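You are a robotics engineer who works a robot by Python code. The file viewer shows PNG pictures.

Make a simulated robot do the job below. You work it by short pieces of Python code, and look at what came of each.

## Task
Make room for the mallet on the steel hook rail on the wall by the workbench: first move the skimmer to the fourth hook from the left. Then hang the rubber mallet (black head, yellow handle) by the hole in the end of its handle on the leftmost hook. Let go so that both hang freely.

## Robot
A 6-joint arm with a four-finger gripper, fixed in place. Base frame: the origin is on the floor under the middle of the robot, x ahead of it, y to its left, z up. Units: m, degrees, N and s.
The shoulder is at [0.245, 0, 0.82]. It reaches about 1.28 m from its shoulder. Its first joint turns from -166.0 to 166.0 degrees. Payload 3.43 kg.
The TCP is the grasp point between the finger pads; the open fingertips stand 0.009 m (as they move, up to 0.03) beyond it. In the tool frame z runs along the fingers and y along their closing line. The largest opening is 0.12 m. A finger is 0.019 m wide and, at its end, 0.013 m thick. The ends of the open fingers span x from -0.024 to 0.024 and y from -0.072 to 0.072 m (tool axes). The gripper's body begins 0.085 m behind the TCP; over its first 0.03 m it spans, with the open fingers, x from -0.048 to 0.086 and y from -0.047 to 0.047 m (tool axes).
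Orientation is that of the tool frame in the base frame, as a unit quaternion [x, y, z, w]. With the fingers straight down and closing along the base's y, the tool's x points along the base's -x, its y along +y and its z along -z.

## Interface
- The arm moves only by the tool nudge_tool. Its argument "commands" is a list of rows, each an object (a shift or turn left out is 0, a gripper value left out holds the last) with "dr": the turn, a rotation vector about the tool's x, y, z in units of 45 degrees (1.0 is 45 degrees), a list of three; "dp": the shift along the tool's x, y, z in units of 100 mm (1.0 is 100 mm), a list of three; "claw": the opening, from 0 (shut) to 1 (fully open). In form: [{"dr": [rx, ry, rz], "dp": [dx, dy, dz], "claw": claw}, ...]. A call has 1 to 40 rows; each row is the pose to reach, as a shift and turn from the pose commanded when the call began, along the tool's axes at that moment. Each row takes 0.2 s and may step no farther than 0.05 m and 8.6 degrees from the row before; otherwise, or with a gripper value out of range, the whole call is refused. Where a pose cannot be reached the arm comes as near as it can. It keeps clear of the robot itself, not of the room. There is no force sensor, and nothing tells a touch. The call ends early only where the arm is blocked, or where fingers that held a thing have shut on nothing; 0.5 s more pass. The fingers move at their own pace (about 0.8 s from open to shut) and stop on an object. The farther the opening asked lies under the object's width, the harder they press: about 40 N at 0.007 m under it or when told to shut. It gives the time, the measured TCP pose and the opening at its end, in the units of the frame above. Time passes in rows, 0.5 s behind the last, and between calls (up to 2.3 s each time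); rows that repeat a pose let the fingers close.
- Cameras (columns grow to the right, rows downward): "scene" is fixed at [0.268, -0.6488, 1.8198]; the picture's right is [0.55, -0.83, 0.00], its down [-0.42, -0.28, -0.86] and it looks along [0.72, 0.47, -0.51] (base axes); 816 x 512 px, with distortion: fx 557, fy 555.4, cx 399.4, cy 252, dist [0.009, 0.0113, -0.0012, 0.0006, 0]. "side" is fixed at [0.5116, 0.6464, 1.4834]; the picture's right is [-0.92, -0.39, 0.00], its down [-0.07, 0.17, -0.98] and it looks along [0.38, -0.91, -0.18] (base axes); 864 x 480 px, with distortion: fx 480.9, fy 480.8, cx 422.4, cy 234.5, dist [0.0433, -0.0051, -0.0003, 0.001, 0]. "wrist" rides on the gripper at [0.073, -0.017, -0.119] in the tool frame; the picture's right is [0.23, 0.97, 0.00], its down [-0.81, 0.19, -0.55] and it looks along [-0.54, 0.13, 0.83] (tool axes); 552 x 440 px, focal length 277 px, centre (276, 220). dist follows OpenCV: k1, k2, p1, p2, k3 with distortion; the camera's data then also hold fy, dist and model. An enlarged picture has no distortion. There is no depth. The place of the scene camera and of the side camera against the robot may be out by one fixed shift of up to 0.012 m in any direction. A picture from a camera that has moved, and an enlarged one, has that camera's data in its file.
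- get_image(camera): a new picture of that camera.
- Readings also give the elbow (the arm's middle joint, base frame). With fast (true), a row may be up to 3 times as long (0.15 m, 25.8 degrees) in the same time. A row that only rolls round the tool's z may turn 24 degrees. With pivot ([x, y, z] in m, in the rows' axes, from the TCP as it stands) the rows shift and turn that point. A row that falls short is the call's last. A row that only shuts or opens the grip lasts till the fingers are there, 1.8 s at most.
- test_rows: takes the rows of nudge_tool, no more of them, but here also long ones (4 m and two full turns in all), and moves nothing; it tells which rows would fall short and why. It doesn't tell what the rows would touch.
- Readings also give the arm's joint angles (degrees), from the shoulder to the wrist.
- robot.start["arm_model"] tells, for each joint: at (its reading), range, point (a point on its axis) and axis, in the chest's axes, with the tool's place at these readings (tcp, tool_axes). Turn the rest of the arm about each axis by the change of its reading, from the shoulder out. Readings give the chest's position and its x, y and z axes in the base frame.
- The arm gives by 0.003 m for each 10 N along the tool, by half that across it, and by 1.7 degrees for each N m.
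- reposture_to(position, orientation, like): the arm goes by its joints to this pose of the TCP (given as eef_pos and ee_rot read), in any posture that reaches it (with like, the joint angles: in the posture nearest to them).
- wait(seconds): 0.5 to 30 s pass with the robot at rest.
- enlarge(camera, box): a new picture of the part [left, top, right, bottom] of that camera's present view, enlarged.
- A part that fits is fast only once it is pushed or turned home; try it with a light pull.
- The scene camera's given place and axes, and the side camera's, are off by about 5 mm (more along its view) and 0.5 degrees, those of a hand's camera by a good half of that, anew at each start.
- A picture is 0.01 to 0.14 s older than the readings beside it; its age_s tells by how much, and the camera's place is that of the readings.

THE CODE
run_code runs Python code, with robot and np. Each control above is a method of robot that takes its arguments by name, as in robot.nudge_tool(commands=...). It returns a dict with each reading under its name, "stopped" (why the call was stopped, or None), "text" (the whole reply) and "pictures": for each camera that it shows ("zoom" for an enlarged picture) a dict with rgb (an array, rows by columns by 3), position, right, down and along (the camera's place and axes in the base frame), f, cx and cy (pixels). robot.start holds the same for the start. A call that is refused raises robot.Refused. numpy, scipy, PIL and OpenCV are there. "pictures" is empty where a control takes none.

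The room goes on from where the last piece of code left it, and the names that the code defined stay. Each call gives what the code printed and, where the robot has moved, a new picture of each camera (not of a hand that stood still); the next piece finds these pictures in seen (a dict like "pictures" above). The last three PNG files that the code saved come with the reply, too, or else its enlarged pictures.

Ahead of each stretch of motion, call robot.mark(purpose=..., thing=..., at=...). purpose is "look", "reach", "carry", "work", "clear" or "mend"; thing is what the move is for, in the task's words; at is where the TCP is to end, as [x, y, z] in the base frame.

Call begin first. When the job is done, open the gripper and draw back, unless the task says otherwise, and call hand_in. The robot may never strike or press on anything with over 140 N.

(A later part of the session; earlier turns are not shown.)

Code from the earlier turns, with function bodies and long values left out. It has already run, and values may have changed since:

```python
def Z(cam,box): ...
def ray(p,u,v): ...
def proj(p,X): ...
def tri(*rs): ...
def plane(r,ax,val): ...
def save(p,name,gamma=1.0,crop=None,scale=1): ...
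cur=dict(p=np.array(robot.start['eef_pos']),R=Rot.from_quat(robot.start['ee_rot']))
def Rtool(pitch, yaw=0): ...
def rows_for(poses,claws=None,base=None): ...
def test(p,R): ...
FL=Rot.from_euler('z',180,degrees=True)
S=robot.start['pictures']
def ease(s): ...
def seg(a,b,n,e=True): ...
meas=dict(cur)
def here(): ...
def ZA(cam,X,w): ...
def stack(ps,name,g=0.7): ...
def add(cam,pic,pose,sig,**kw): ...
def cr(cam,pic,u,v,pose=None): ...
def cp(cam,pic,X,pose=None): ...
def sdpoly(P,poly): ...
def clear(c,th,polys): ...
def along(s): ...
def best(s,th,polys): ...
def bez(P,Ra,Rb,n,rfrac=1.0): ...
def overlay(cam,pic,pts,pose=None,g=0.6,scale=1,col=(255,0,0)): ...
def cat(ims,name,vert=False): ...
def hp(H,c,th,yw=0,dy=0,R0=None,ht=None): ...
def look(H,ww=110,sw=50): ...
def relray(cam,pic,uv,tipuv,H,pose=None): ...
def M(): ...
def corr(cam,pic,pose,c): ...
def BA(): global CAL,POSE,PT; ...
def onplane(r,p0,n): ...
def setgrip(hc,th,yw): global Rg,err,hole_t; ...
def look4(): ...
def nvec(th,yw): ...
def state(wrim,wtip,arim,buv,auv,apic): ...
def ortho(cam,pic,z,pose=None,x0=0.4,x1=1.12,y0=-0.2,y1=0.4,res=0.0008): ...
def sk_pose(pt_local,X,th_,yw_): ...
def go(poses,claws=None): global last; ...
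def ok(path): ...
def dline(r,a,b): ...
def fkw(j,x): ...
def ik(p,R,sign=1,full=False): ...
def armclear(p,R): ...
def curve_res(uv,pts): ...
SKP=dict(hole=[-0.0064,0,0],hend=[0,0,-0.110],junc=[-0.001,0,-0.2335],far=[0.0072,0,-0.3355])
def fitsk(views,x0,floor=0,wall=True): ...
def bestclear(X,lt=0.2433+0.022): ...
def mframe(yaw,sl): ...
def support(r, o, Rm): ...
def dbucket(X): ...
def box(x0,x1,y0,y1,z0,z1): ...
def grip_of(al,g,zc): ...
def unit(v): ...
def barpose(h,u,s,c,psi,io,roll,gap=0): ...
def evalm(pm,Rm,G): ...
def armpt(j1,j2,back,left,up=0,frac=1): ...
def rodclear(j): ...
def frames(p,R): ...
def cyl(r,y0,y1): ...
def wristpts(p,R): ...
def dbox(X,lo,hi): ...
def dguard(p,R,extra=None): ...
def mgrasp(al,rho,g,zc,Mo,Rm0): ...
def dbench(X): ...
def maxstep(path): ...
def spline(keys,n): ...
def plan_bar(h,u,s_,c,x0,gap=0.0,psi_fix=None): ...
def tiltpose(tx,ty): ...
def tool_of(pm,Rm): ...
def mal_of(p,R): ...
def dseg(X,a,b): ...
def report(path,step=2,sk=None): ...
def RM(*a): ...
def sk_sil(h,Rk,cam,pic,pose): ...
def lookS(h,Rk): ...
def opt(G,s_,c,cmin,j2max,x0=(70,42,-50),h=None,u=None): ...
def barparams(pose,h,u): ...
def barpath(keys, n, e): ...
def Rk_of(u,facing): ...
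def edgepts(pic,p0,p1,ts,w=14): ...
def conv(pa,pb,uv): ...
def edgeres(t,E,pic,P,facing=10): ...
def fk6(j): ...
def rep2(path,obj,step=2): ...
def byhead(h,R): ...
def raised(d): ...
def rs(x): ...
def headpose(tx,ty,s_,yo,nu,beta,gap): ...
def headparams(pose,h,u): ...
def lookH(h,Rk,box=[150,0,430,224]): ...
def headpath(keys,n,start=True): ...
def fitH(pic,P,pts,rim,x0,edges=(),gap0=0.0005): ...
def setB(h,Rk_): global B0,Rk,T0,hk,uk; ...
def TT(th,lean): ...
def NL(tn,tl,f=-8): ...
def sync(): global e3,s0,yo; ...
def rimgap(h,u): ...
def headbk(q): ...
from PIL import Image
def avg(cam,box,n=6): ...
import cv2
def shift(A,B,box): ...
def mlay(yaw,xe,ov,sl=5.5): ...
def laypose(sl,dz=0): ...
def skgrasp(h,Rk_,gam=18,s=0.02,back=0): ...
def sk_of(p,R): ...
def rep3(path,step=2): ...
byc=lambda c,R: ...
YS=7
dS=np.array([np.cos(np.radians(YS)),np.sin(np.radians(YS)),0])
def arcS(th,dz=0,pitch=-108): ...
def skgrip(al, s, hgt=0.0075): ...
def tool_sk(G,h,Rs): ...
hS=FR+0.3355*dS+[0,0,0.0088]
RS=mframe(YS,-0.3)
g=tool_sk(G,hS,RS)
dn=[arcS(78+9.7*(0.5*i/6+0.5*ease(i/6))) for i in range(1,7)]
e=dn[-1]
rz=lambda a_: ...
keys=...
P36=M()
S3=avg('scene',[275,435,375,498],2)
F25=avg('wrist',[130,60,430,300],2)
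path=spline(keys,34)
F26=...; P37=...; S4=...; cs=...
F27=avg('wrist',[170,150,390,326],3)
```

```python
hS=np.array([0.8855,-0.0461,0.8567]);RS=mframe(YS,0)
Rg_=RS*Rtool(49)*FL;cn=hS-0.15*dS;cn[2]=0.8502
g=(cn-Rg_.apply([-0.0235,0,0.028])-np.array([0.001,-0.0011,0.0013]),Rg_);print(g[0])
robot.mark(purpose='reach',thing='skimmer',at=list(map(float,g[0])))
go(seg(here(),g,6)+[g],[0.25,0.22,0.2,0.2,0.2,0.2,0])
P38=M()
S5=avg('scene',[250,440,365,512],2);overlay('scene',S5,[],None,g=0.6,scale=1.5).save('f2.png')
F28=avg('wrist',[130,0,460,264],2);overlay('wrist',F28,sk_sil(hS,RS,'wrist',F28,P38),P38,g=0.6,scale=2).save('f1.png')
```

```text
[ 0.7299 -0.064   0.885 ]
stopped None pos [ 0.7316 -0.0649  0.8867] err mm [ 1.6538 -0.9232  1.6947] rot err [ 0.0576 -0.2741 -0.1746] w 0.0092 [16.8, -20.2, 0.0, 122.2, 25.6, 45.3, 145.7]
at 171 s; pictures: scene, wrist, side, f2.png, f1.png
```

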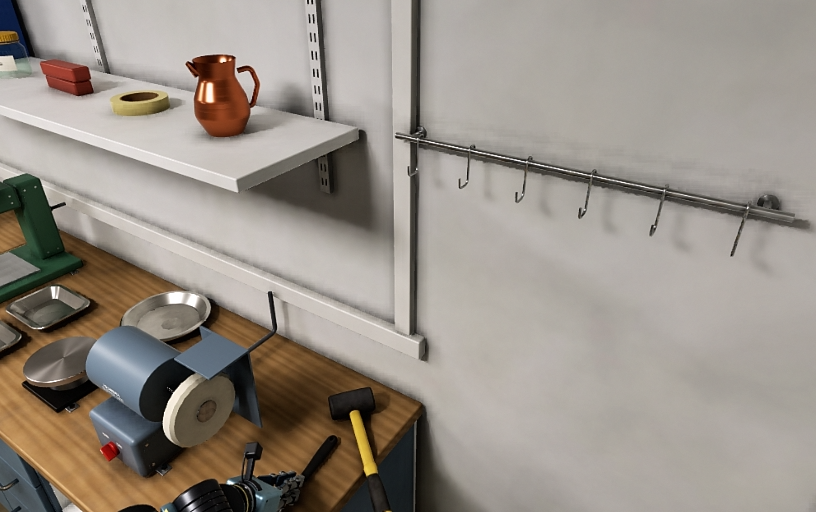

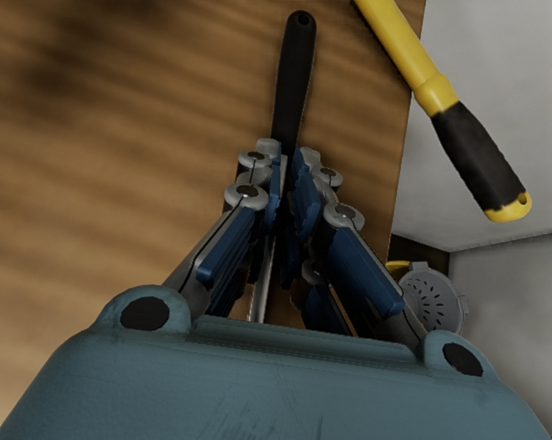

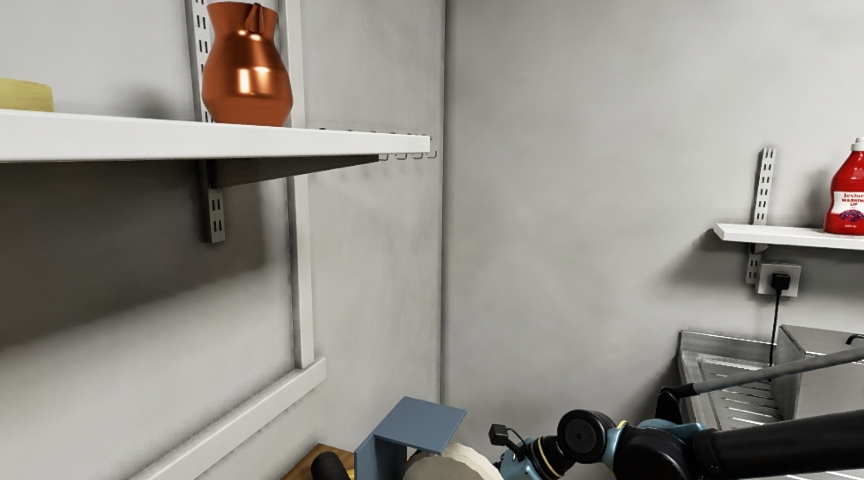

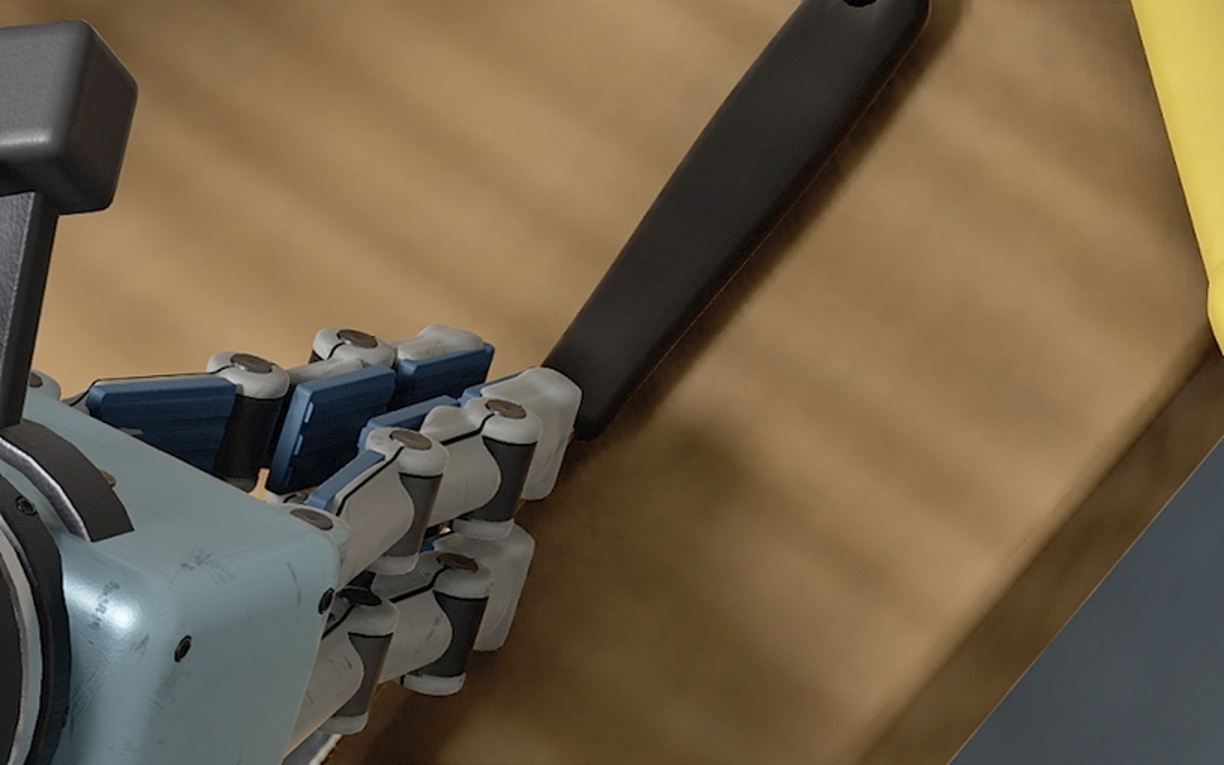

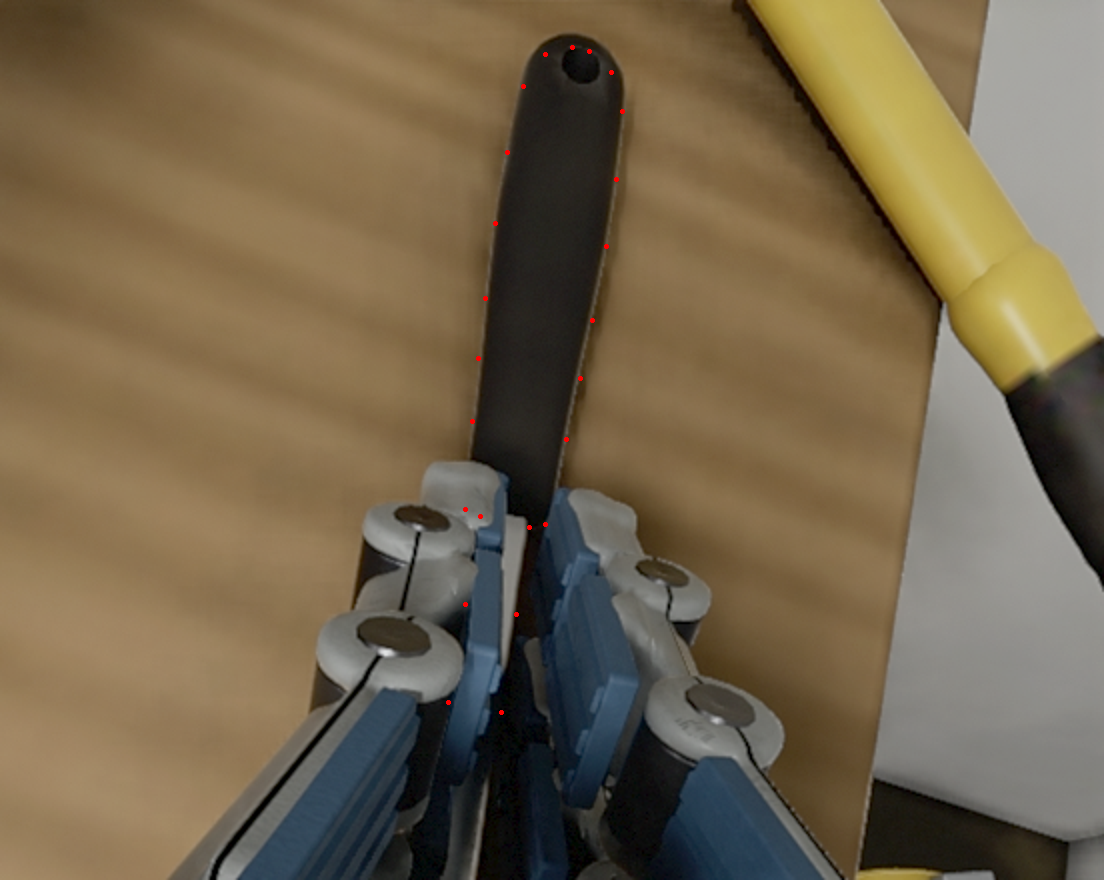

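```python
X,e_=tri(cr('scene',S5,494/1.5,347/1.5),cr('wrist',F28,508/2,478/2,P38));ct_=P38[1].inv().apply(X-P38[0]);print(ct_,e_)
r=cr('wrist',F28,508/2,478/2,P38);o=P38[1].inv().apply(r[0]-P38[0]);d=P38[1].inv().apply(r[1]);print(o+d*(0.023-o[0])/d[0])
r=cr('wrist',F26,439/2,541/2,P37);o=P37[1].inv().apply(r[0]-P37[0]);d=P37[1].inv().apply(r[1]);print(o+d*(0.023-o[0])/d[0])
print('low corner',P38[0]+P38[1].apply([-0.0235,0,ct_[2]]))
F29=avg('wrist',[228,170,320,244],4);overlay('wrist',F29,[P38[0]+P38[1].apply([x,0.0046,ct_[2]]) for x in (-0.005,-0.0235)],P38,g=0.4,scale=2).save('f1.png')
```

```text
[ 0.0228 -0.0042  0.0247] [0.0005230700364857147, 0.000523070036485574]
[ 0.023  -0.0041  0.0259]
[ 0.023  -0.0156  0.0273]
low corner [ 0.735  -0.0645  0.8528]
at 171 s; pictures: f1.png
```

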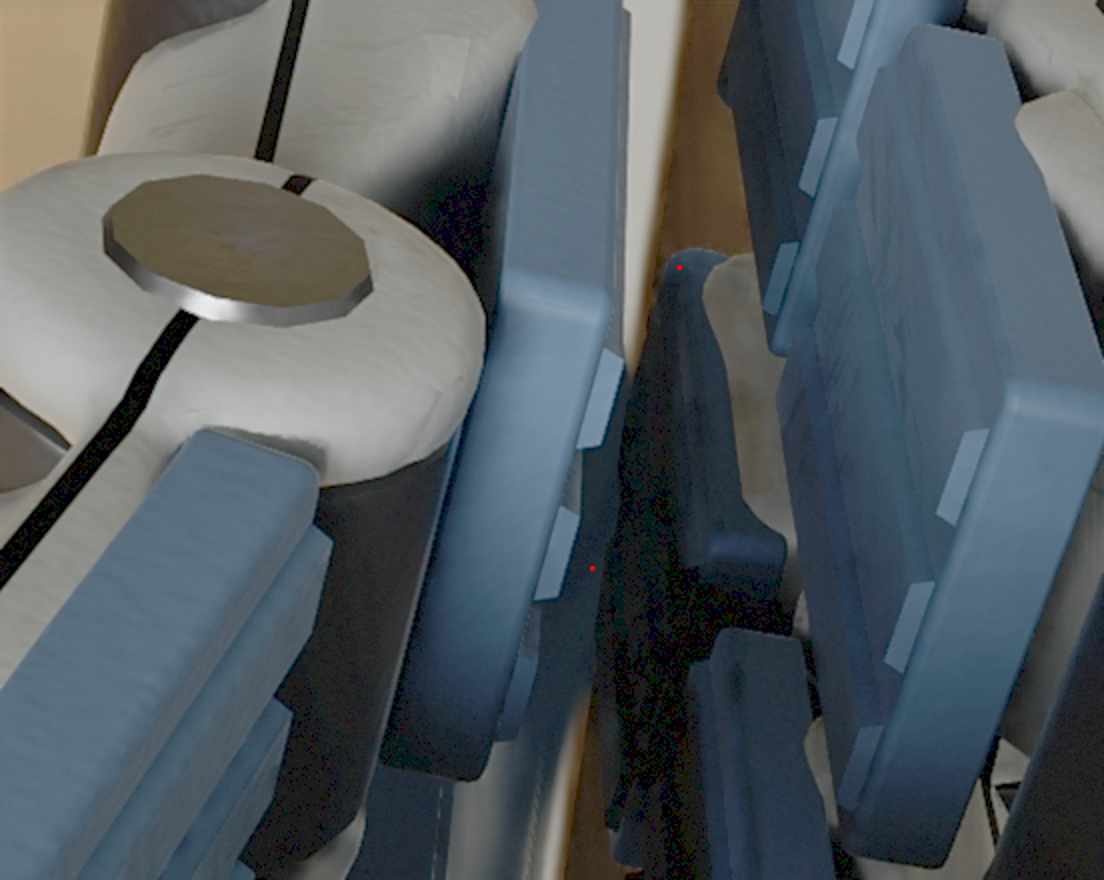

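```python
F30=avg('wrist',[256,0,348,74],4)
p,R=here();path=seg(here(),(p+[0.012,-0.012,0.08],R),6)
robot.mark(purpose='carry',thing='skimmer',at=list(map(float,path[-1][0])))
go(path)
P39=M();F31=avg('wrist',[256,0,348,74],4)
cat([overlay('wrist',x,[],None,g=0.5,scale=1.4) for x in (F30,F31)]).save('f1.png') if False else None
im=Image.new('RGB',(1104,440));im.paste(overlay('wrist',F30,[],None,g=0.5),(0,0));im.paste(overlay('wrist',F31,[],None,g=0.5),(552,0));im.save('f1.png')
```

```text
stopped None pos [ 0.7441 -0.0778  0.9667] err mm [ 2.1538 -1.8232  1.6947] rot err [-0.0083 -0.1259 -0.3295] w 0.0092 [18.3, -23.8, 0.0, 108.8, 26.7, 46.1, 143.9]
at 173 s; pictures: scene, wrist, side, f1.png
```

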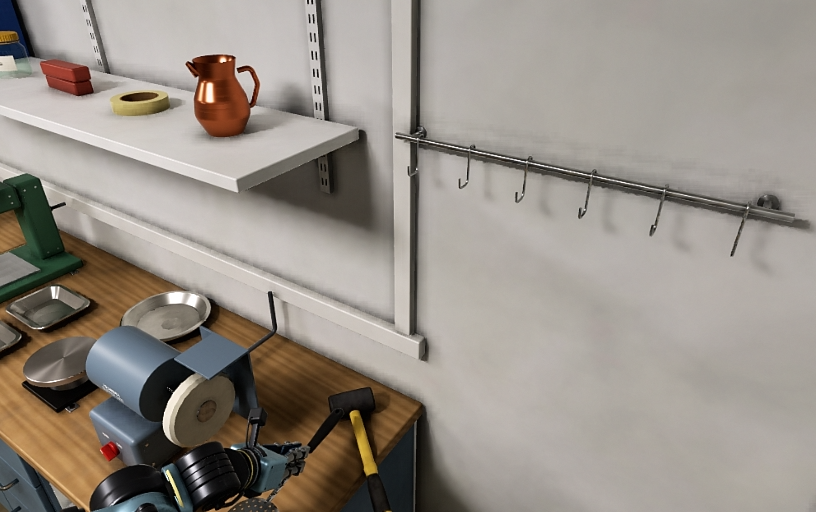

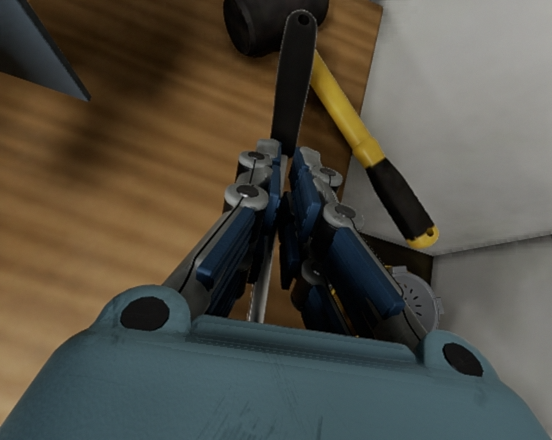

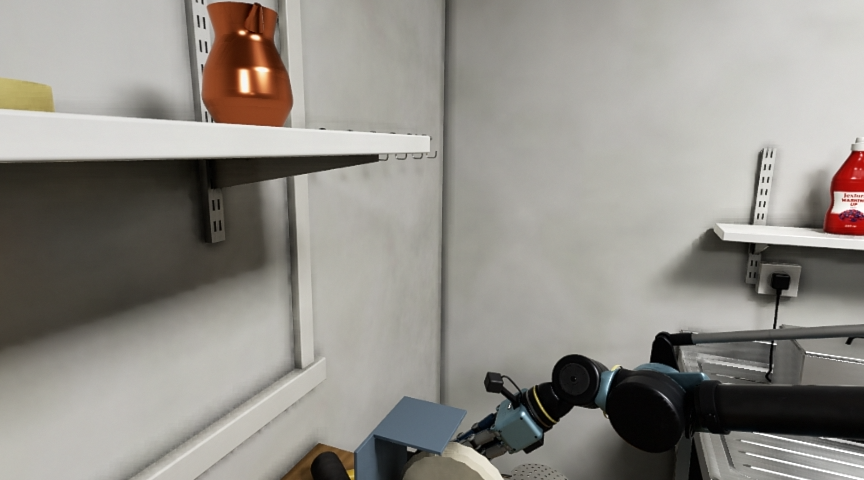

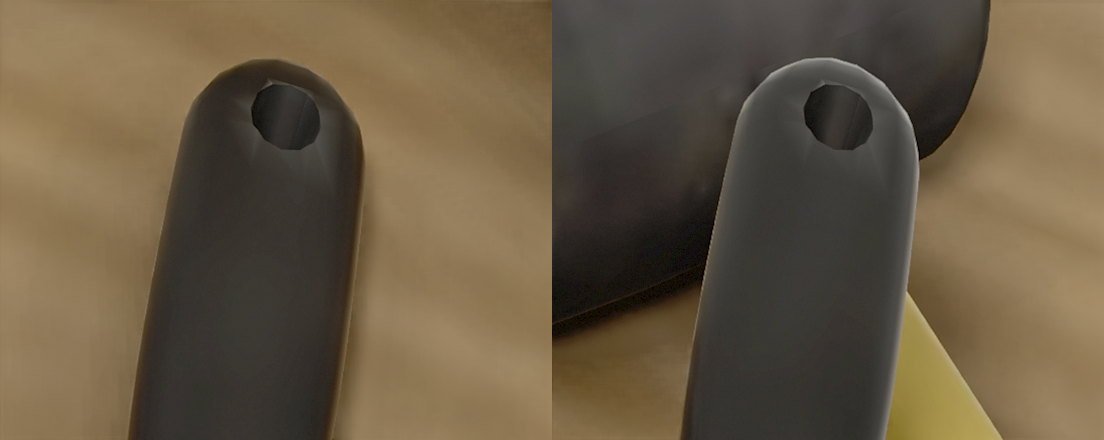

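```python
Xt=plane(cr('wrist',F30,286,117,P38),2,0.8631);print(Xt)
hS=Xt-[0,0,0.0064]
GS=(P38[1].inv().apply(hS-P38[0]),cur['R'].inv()*RS);print(GS[0])
er=np.array([0.001,-0.001,0.0015])
def kp(H,c,th,yw,dy=0):
    R=mframe(yw,th-90)*GS[1].inv();return PT[H]+np.array([c[0],dy,c[1]])/1000-R.apply(GS[0])-er,R
keys=[here(),kp('H4',(-105,-330),86,2,350),kp('H4',(-70,-70),78,-9,110),kp('H4',(-45,16),76,-12,10),kp('H4',(-20,21),76,-12,0),kp('H4',(-2,19),76,-12)]
path=spline(keys,30);rep3(path);print(maxstep(path));ok(path)
print([np.round((sk_of(*q)[0]-PT['H4'])*1000) for q in path[-12:]])
```

```text
[ 0.8874 -0.0457  0.8631]
[ 0.0797 -0.0006  0.1386]
[ 0.7446 -0.0767  0.9938] [ 18.  -25.2 104.6  26.4  45.5 144.6  40.2] arm 243 304 rod 367 bench 104 106 wall 311 bucket 709 mallet 96 160 guard 99 tilt 89
[ 0.748  -0.0798  1.0303] [ 18.  -26.1  99.6  26.2  44.7 145.2  43.2] arm 243 338 rod 369 bench 138 142 wall 308 bucket 741 mallet 132 182 guard 102 tilt 88
[ 0.7522 -0.0859  1.0726] [ 18.5 -26.4  94.2  26.4  43.7 145.5  46.7] arm 243 378 rod 369 bench 178 185 wall 304 bucket 778 mallet 176 211 guard 108 tilt 88
[ 0.7572 -0.0952  1.1185] [ 19.3 -26.2  88.8  26.7  42.7 145.5  50.7] arm 243 420 rod 367 bench 221 231 wall 300 bucket 818 mallet 225 247 guard 118 tilt 87
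[ 0.7628 -0.1072  1.1659] [ 20.3 -25.3  83.6  27.3  41.5 145.4  54.8] arm 243 463 rod 363 bench 265 278 wall 295 bucket 858 mallet 276 287 guard 130 tilt 85
[ 0.7687 -0.131   1.2142] [ 23.  -23.6  78.7  29.4  40.7 143.4  59.1] arm 243 500 rod 354 bench 309 327 wall 289 bucket 897 mallet 329 330 guard 152 tilt 84
[ 0.7748 -0.1695  1.2625] [ 27.5 -20.8  74.3  33.2  40.6 139.2  63.6] arm 243 529 rod 340 bench 352 375 wall 282 bucket 934 mallet 381 376 guard 197 tilt 82
[ 0.7814 -0.2168  1.3092] [ 32.6 -17.   70.2  37.6  40.9 134.4  68.1] arm 243 547 rod 322 bench 395 425 wall 275 bucket 969 mallet 429 421 guard 252 tilt 81
[ 0.7885 -0.2656  1.3528] [ 37.3 -12.5  66.3  41.6  41.4 130.3  72.7] arm 243 552 rod 304 bench 439 475 wall 267 bucket 1002 mallet 468 467 guard 309 tilt 79
[ 0.7963 -0.309   1.392 ] [ 40.7  -7.8  62.4  44.4  41.8 127.4  77. ] arm 243 543 rod 289 bench 482 524 wall 259 bucket 1033 mallet 499 511 guard 362 tilt 78
[ 0.804  -0.3482  1.4293] [ 43.4  -2.7  57.9  46.6  42.  125.2  81.1] arm 243 528 rod 275 bench 524 571 wall 251 bucket 1065 mallet 531 554 guard 411 tilt 77
[ 0.8126 -0.3842  1.4613] [ 45.5   2.7  53.4  48.3  42.2 123.6  84.9] arm 241 513 rod 263 bench 562 592 wall 242 bucket 1093 mallet 561 593 guard 433 tilt 76
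[ 0.8242 -0.4066  1.478 ] [ 46.3   7.   50.3  48.8  42.2 123.1  87.4] arm 238 499 rod 254 bench 584 599 wall 230 bucket 1108 mallet 577 615 guard 445 tilt 76
[ 0.8482 -0.4166  1.483 ] [ 45.1  10.8  48.5  48.   41.4 124.2  89. ] arm 235 485 rod 249 bench 592 600 wall 206 bucket 1113 mallet 579 624 guard 448 tilt 76
[ 0.8673 -0.4167  1.4811] [ 43.7  12.6  48.2  46.9  40.3 125.7  89.5] arm 233 478 rod 248 bench 590 598 wall 187 bucket 1111 mallet 575 625 guard 445 tilt 76
(np.float64(0.033629463327951414), np.float64(1.4758042204161759))
every row is in reach
[array([-76., 140., -98.]), array([-72., 117., -78.]), array([-69.,  96., -58.]), array([-65.,  74., -37.]), array([-62.,  53., -19.]), array([-57.,  35.,  -3.]), array([-52.,  21.,   8.]), array([-46.,  11.,  14.]), array([-35.,   4.,  18.]), array([-22.,   1.,  19.]), array([-12.,   1.,  19.]), array([-3.,  1., 17.])]
at 173 s; pictures: scene, wrist, side
```

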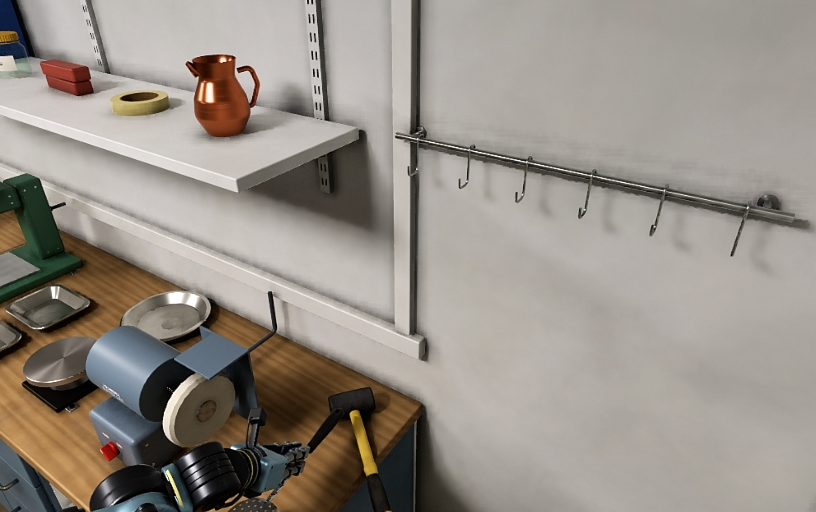

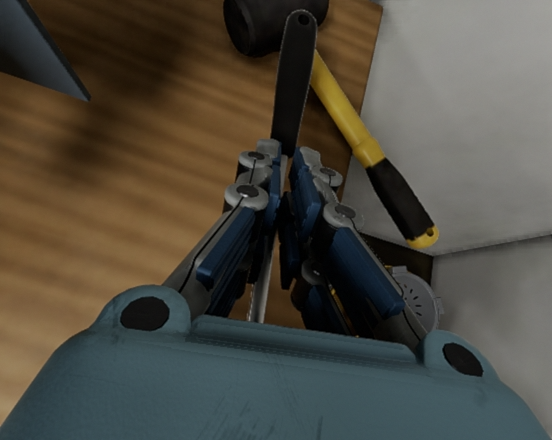

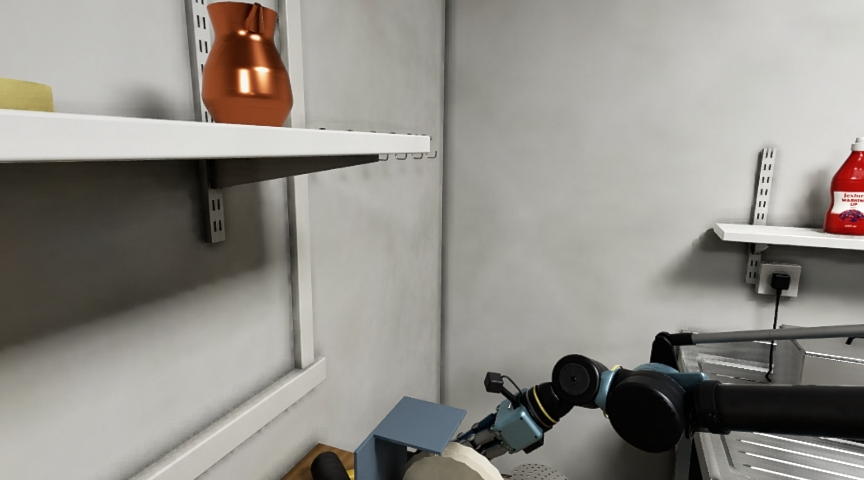

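```python
keys=[here(),kp('H4',(-105,-330),86,2,350),kp('H4',(-70,-70),78,-9,130),kp('H4',(-40,12),76,-12,48),kp('H4',(-16,19),76,-12,26)]
path=spline(keys,28);print(maxstep(path))
def lookhook(H,sw=56):
    P=M();w=avg('wrist',[256,0,366,88],2)
    u,v=cp('scene',S['scene'],PT[H]+[0.0,0,0.002]);a=avg('scene',[int(u-sw/2),int(v-sw*.31),int(u+sw/2),int(v+sw*.31)],2)
    u,v=cp('side',S['side'],PT[H]+[0.0,0,0.002]);b=avg('side',[int(u-30),int(v-17),int(u+30),int(v+17)],2)
    h,Rs=sk_of(*P);pts=[PT[H],h+Rs.apply([-HT,0,0])]
    print('hole rel tip',(h-PT[H])*1000,'euler',Rs.as_euler('ZYZ',degrees=True))
    overlay('wrist',w,pts,P,g=0.5,scale=2).save('f1.png');overlay('scene',a,pts,None,g=0.5,scale=1.25).save('f2.png');overlay('side',b,pts,None,g=0.6,scale=1).save('f3.png')
    return dict(w=w,a=a,b=b,P=P)
HT=0.0064
if ok(path):
    robot.mark(purpose='carry',thing='skimmer',at=list(map(float,kp('H4',(-2,10),76,-12)[0])))
    go(path);L1_=lookhook('H4')
```

```text
(np.float64(0.03323313337987636), np.float64(1.5301833227675408))
every row is in reach
stopped None pos [ 0.8539 -0.392   1.4838] err mm [ 0.6232 -1.3249  2.7464] rot err [ 0.0701 -0.1998  0.2043] w 0.0092 [42.8, 9.0, 0.0, 49.1, 46.6, 39.8, 126.3]
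hole rel tip [-16.2905  26.2222  20.7518] euler [-11.8233  75.819    0.1132]
at 179 s; pictures: scene, wrist, side, f1.png, f2.png, f3.png
```

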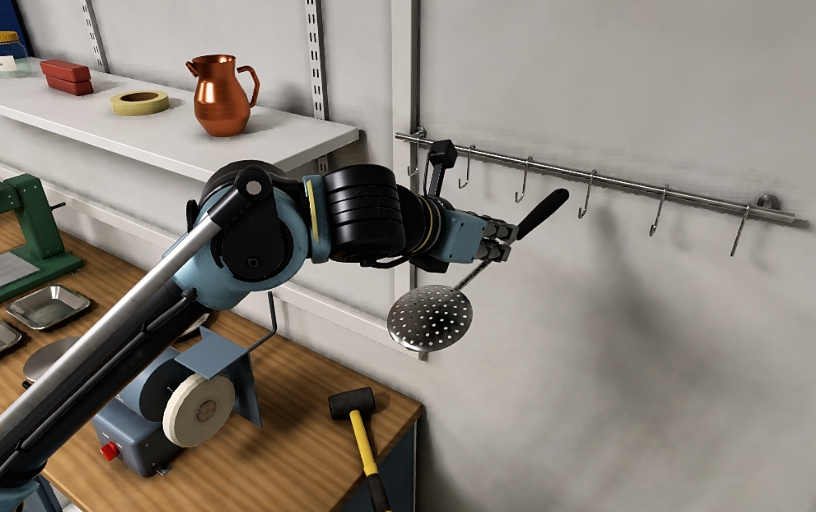

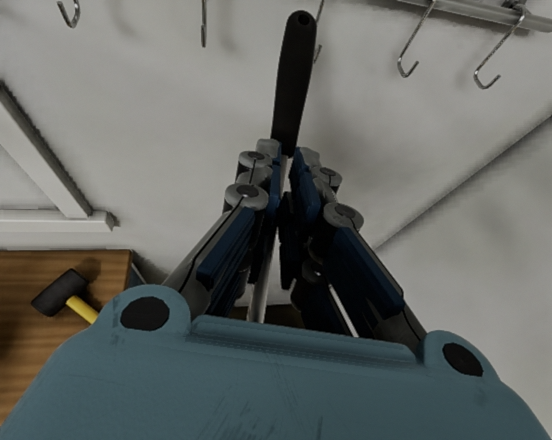

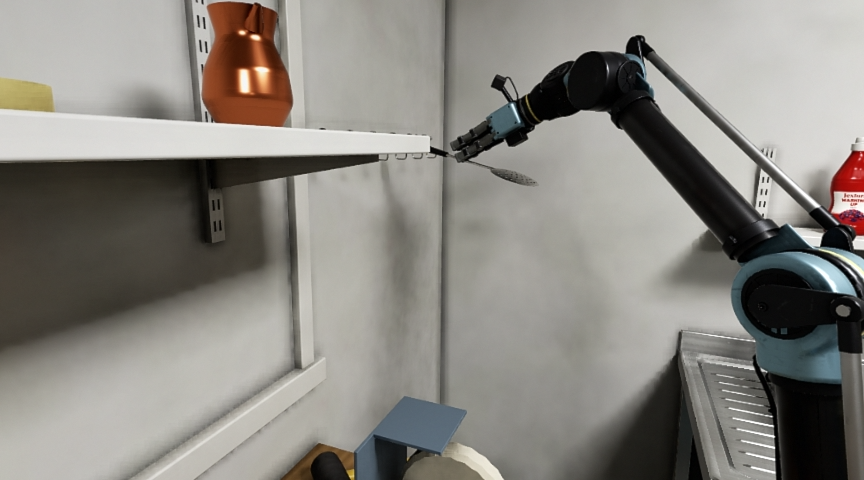

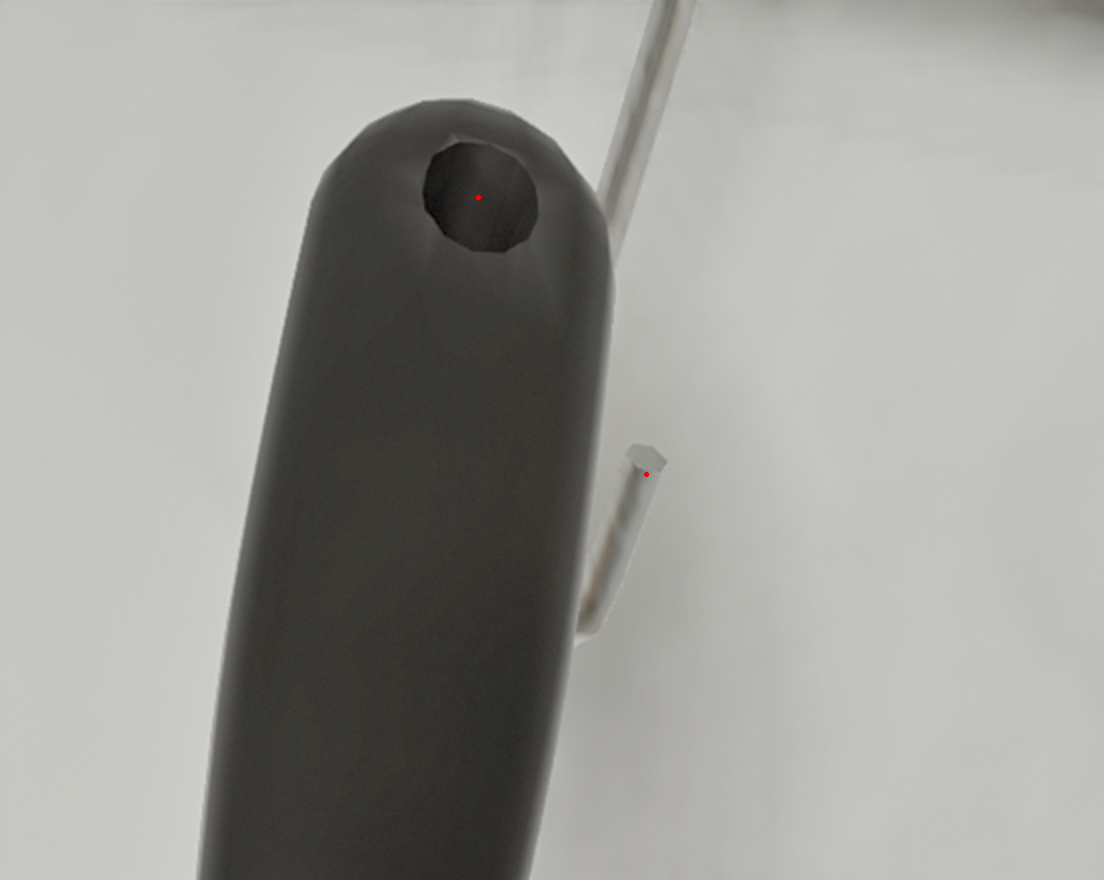

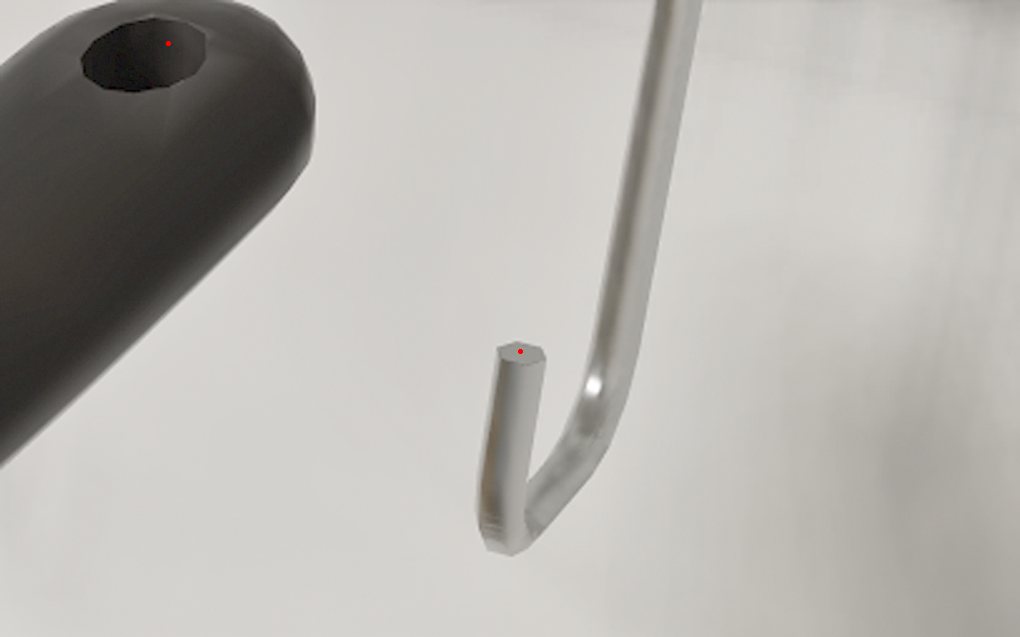

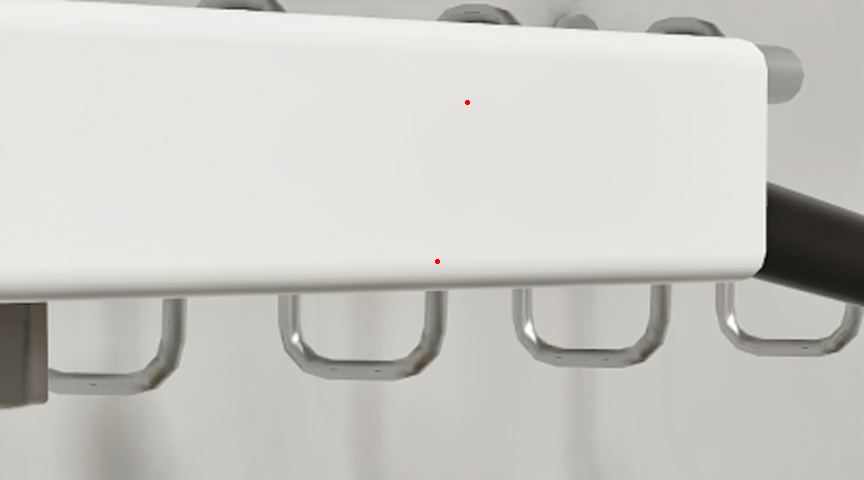

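```python
L=L1_;h,Rs=sk_of(*L['P'])
X,e_=tri(relray('wrist',L['w'],(481/2,196/2),(646/2,457/2),'H4',L['P']),relray('scene',L['a'],(143/1.25,55/1.25),(521/1.25,353/1.25),'H4'))
hm=X-Rs.apply([-HT,0,0]);print((hm-PT['H4'])*1000,e_,(hm-h)*1000)
B=avg('side',[415,130,545,202],2);overlay('side',B,[h+Rs.apply([0,0,-0.112]),h+Rs.apply(SKP['far']),h+Rs.apply(SKP['junc'])]+[PT['H4']+[0,-0.2,-0.01],PT['H4']+[0.0145,-0.2,-0.019]]+[L['P'][0]+L['P'][1].apply([x,-0.012,0.026]) for x in (-0.023,0.023)],None,g=0.6,scale=1.6).save('f3.png')
```

```text
[-20.5271  26.8177  21.3479] [2.3108327980134272e-05, 2.3108327980310025e-05] [-4.2365  0.5955  0.596 ]
at 179 s; pictures: f3.png
```

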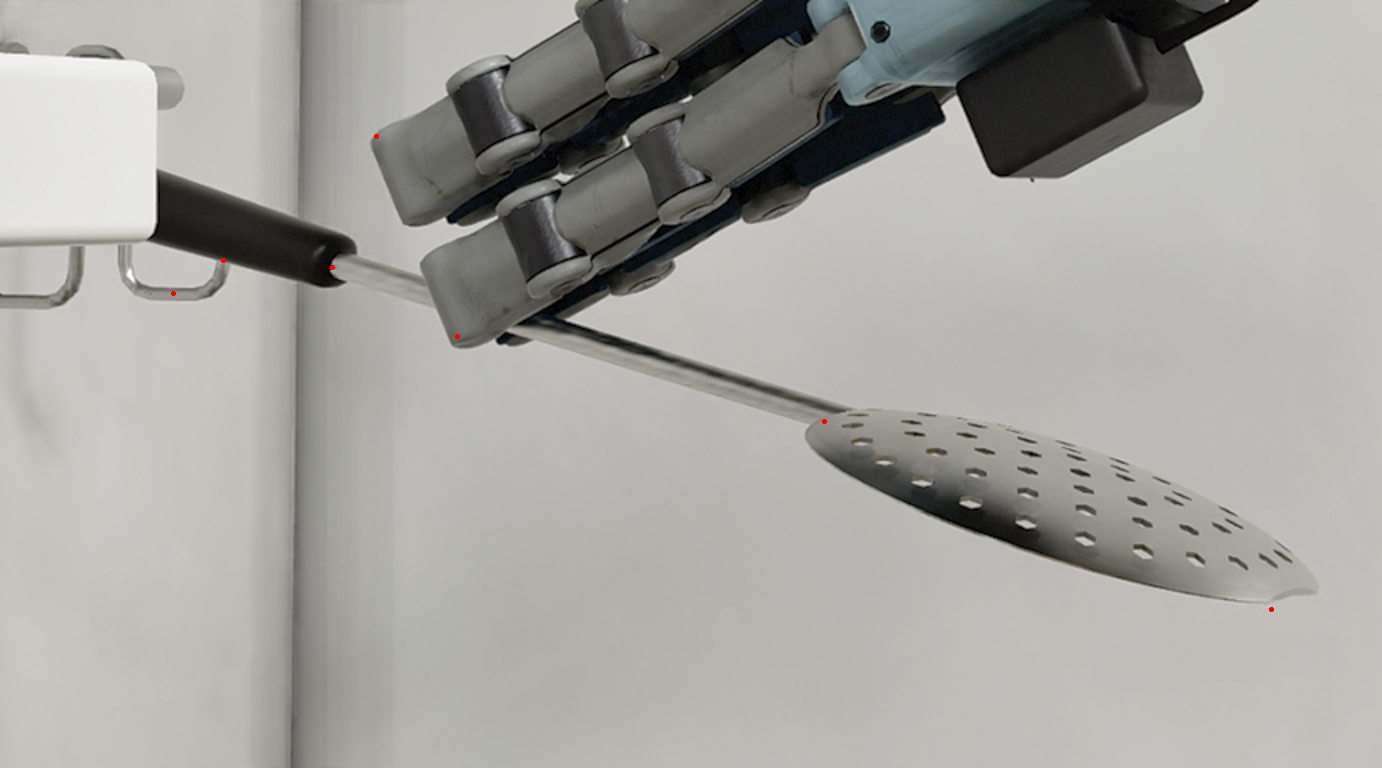

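```python
def anchor(hm):
    global GS,er
    GS=(meas['R'].inv().apply(hm-meas['p']),GS[1]);er=hm-cur['p']-cur['R'].apply(GS[0]);print(GS[0],er)
anchor(hm+np.array([0.0005,0,-0.0002]))
path=spline([here(),kp('H4',(-6,17),76,-12,5),kp('H4',(-1.5,10.5),76,-12)],8)
go(path);L2_=lookhook('H4')
```

```text
[ 0.0783 -0.0004  0.135 ] [ 0.0007 -0.0008  0.0032]
stopped None pos [ 0.8695 -0.4182  1.4709] err mm [-2.3038 -0.7073  0.4942] rot err [ 0.1515 -0.2083 -0.1469] w 0.0092 [43.6, 11.8, 0.0, 50.4, 46.8, 40.1, 126.0]
hole rel tip [-4.6241 -0.3296  8.2238] euler [-12.195   75.8281   0.1977]
at 181 s; pictures: scene, wrist, side, f1.png, f2.png, f3.png
```

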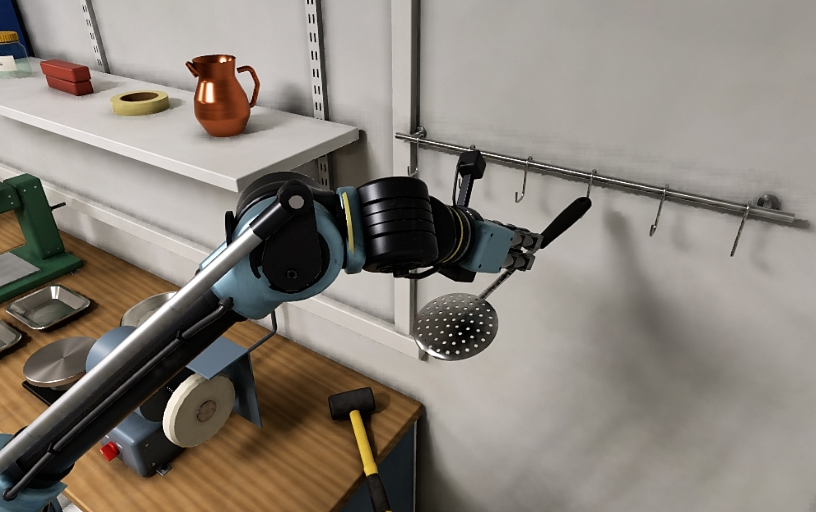

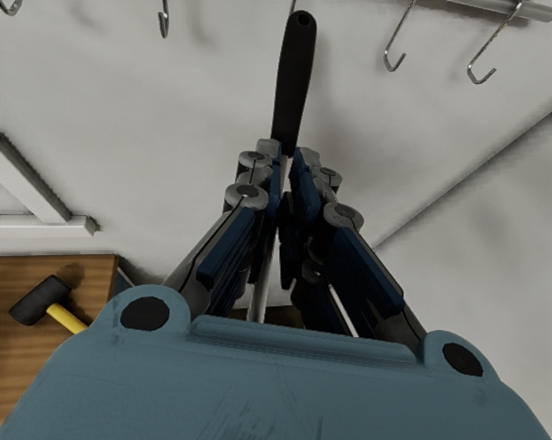

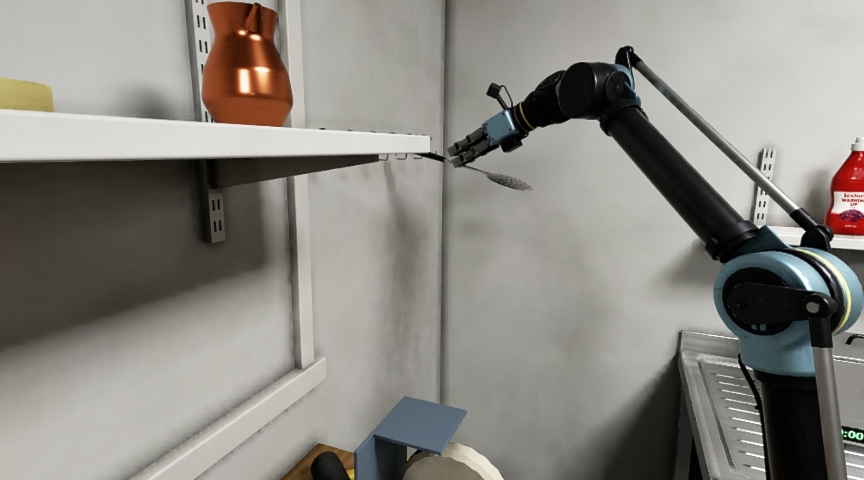

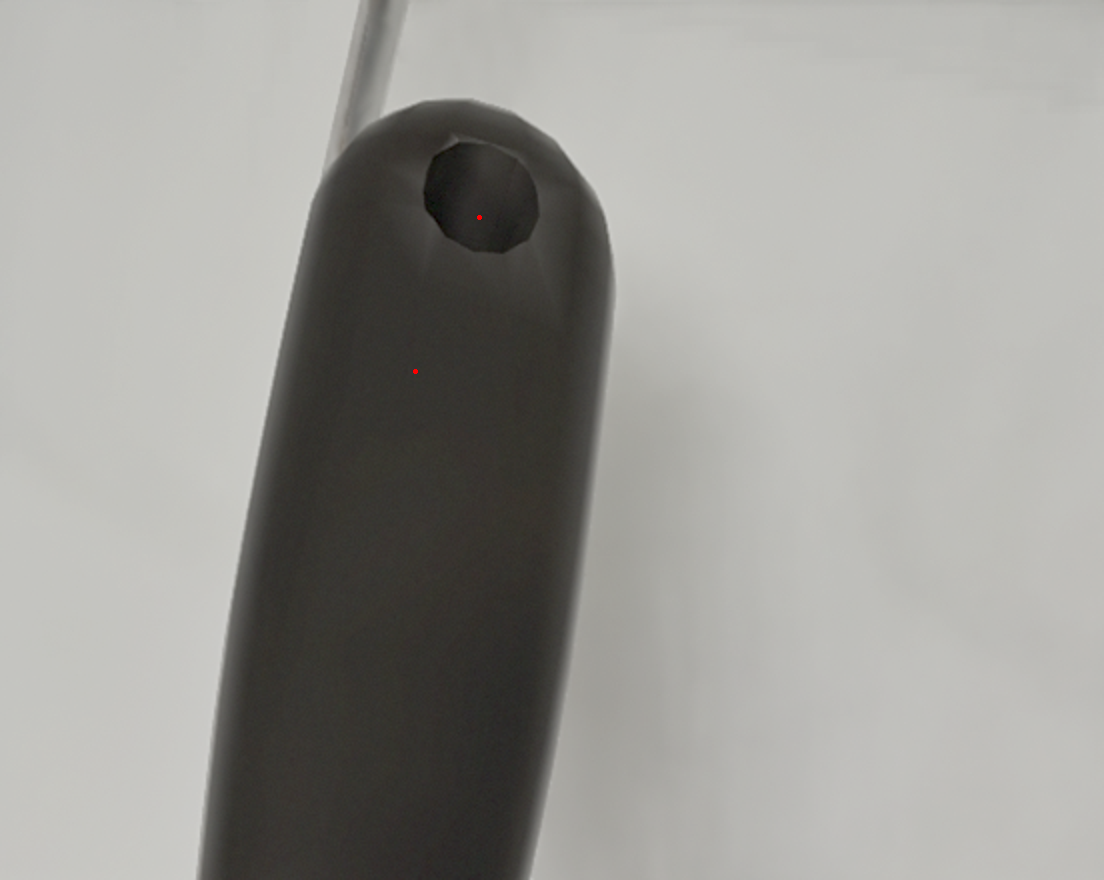

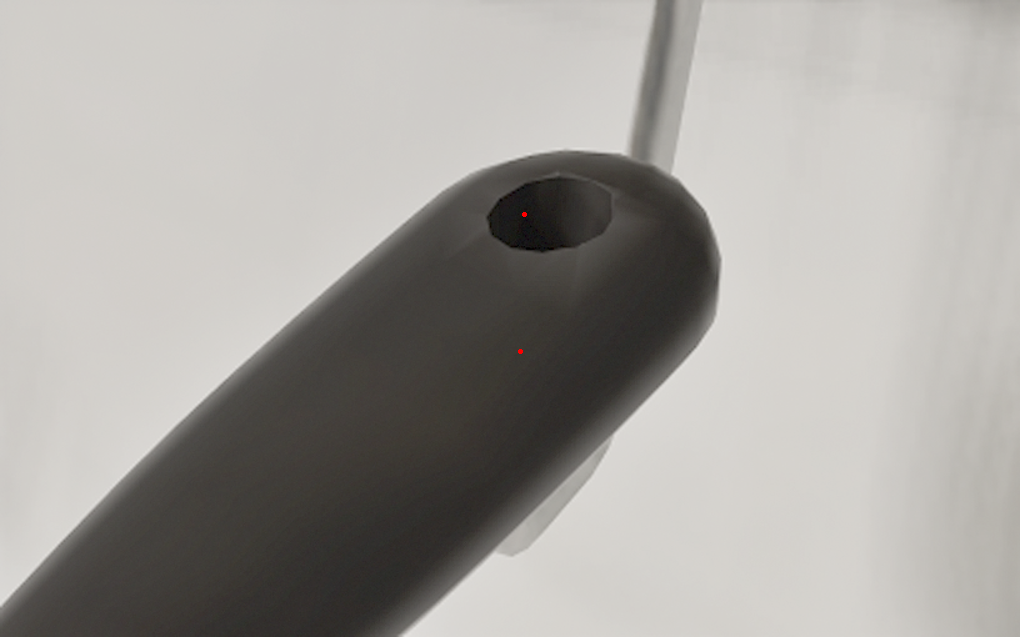

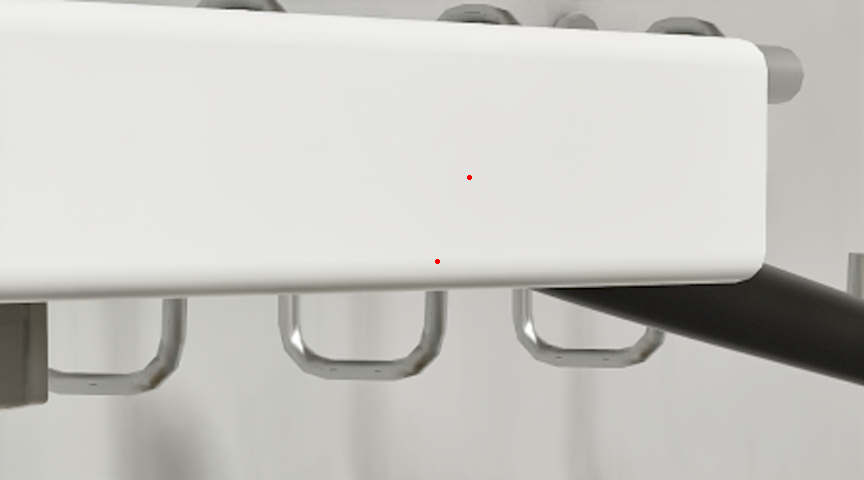

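```python
B2=avg('side',[415,130,545,202],2)
def match(A,Bp,box,sr=120):
    x0,y0,x1,y1=[int(v) for v in box];g_=lambda q:((q['rgb'].astype(np.float32).mean(2)/255)**0.6)
    T=g_(A)[y0:y1,x0:x1];Rr=cv2.matchTemplate(g_(Bp),T,cv2.TM_CCOEFF_NORMED);j,i=np.unravel_index(Rr.argmax(),Rr.shape)
    f_=lambda a_,b_,c_:0.5*(a_-c_)/(a_-2*b_+c_)
    return np.array([i+f_(*Rr[j,i-1:i+2])-x0,j+f_(*Rr[j-1:j+2,i])-y0]),Rr.max()
d1=match(B,B2,(190,140,235,185));d2=match(B,B2,(520,260,820,375));print(d1,d2)
L=L2_;h2_,Rs2=sk_of(*L['P'])
J1=hm+Rs.apply([0,0,-0.112]);uv=cp('side',B,J1);print('junction predicted from triangulation',uv*1.6)
o,d=cr('side',B2,*(uv+d1[0]));rs_=(o+Rs.apply([-HT,0,0.112]),d)
ra=relray('scene',L['a'],(550/1.25,213/1.25),(521/1.25,353/1.25),'H4')
X,e_=tri(ra,rs_);print('scene+side',(X-Rs2.apply([-HT,0,0])-PT['H4'])*1000,e_)
overlay('side',B2,[],None,g=0.6,scale=1.6).save('f3.png')
Wa=avg('wrist',[120,0,212,74],2);Wb=avg('wrist',[350,10,442,84],2)
im=Image.new('RGB',(1656,660));im.paste(overlay('wrist',Wa,[PT['H4']+[0,0.1001,0]],L['P'],g=0.6,scale=1.5),(0,0));im.paste(overlay('wrist',Wb,[PT['H4']-[0,0.1001,0]],L['P'],g=0.6,scale=1.5),(828,0));im.save('f1.png')
```

```text
(array([-15.8567,  33.6637]), np.float32(0.980978)) (array([-35.4653,  32.2263]), np.float32(0.9561949))
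junction predicted from triangulation [349.9711 265.3131]
scene+side [-4.2497 -2.1241  8.9574] [0.00015319173700255176, 0.00015319173700284602]
at 181 s; pictures: f3.png, f1.png
```

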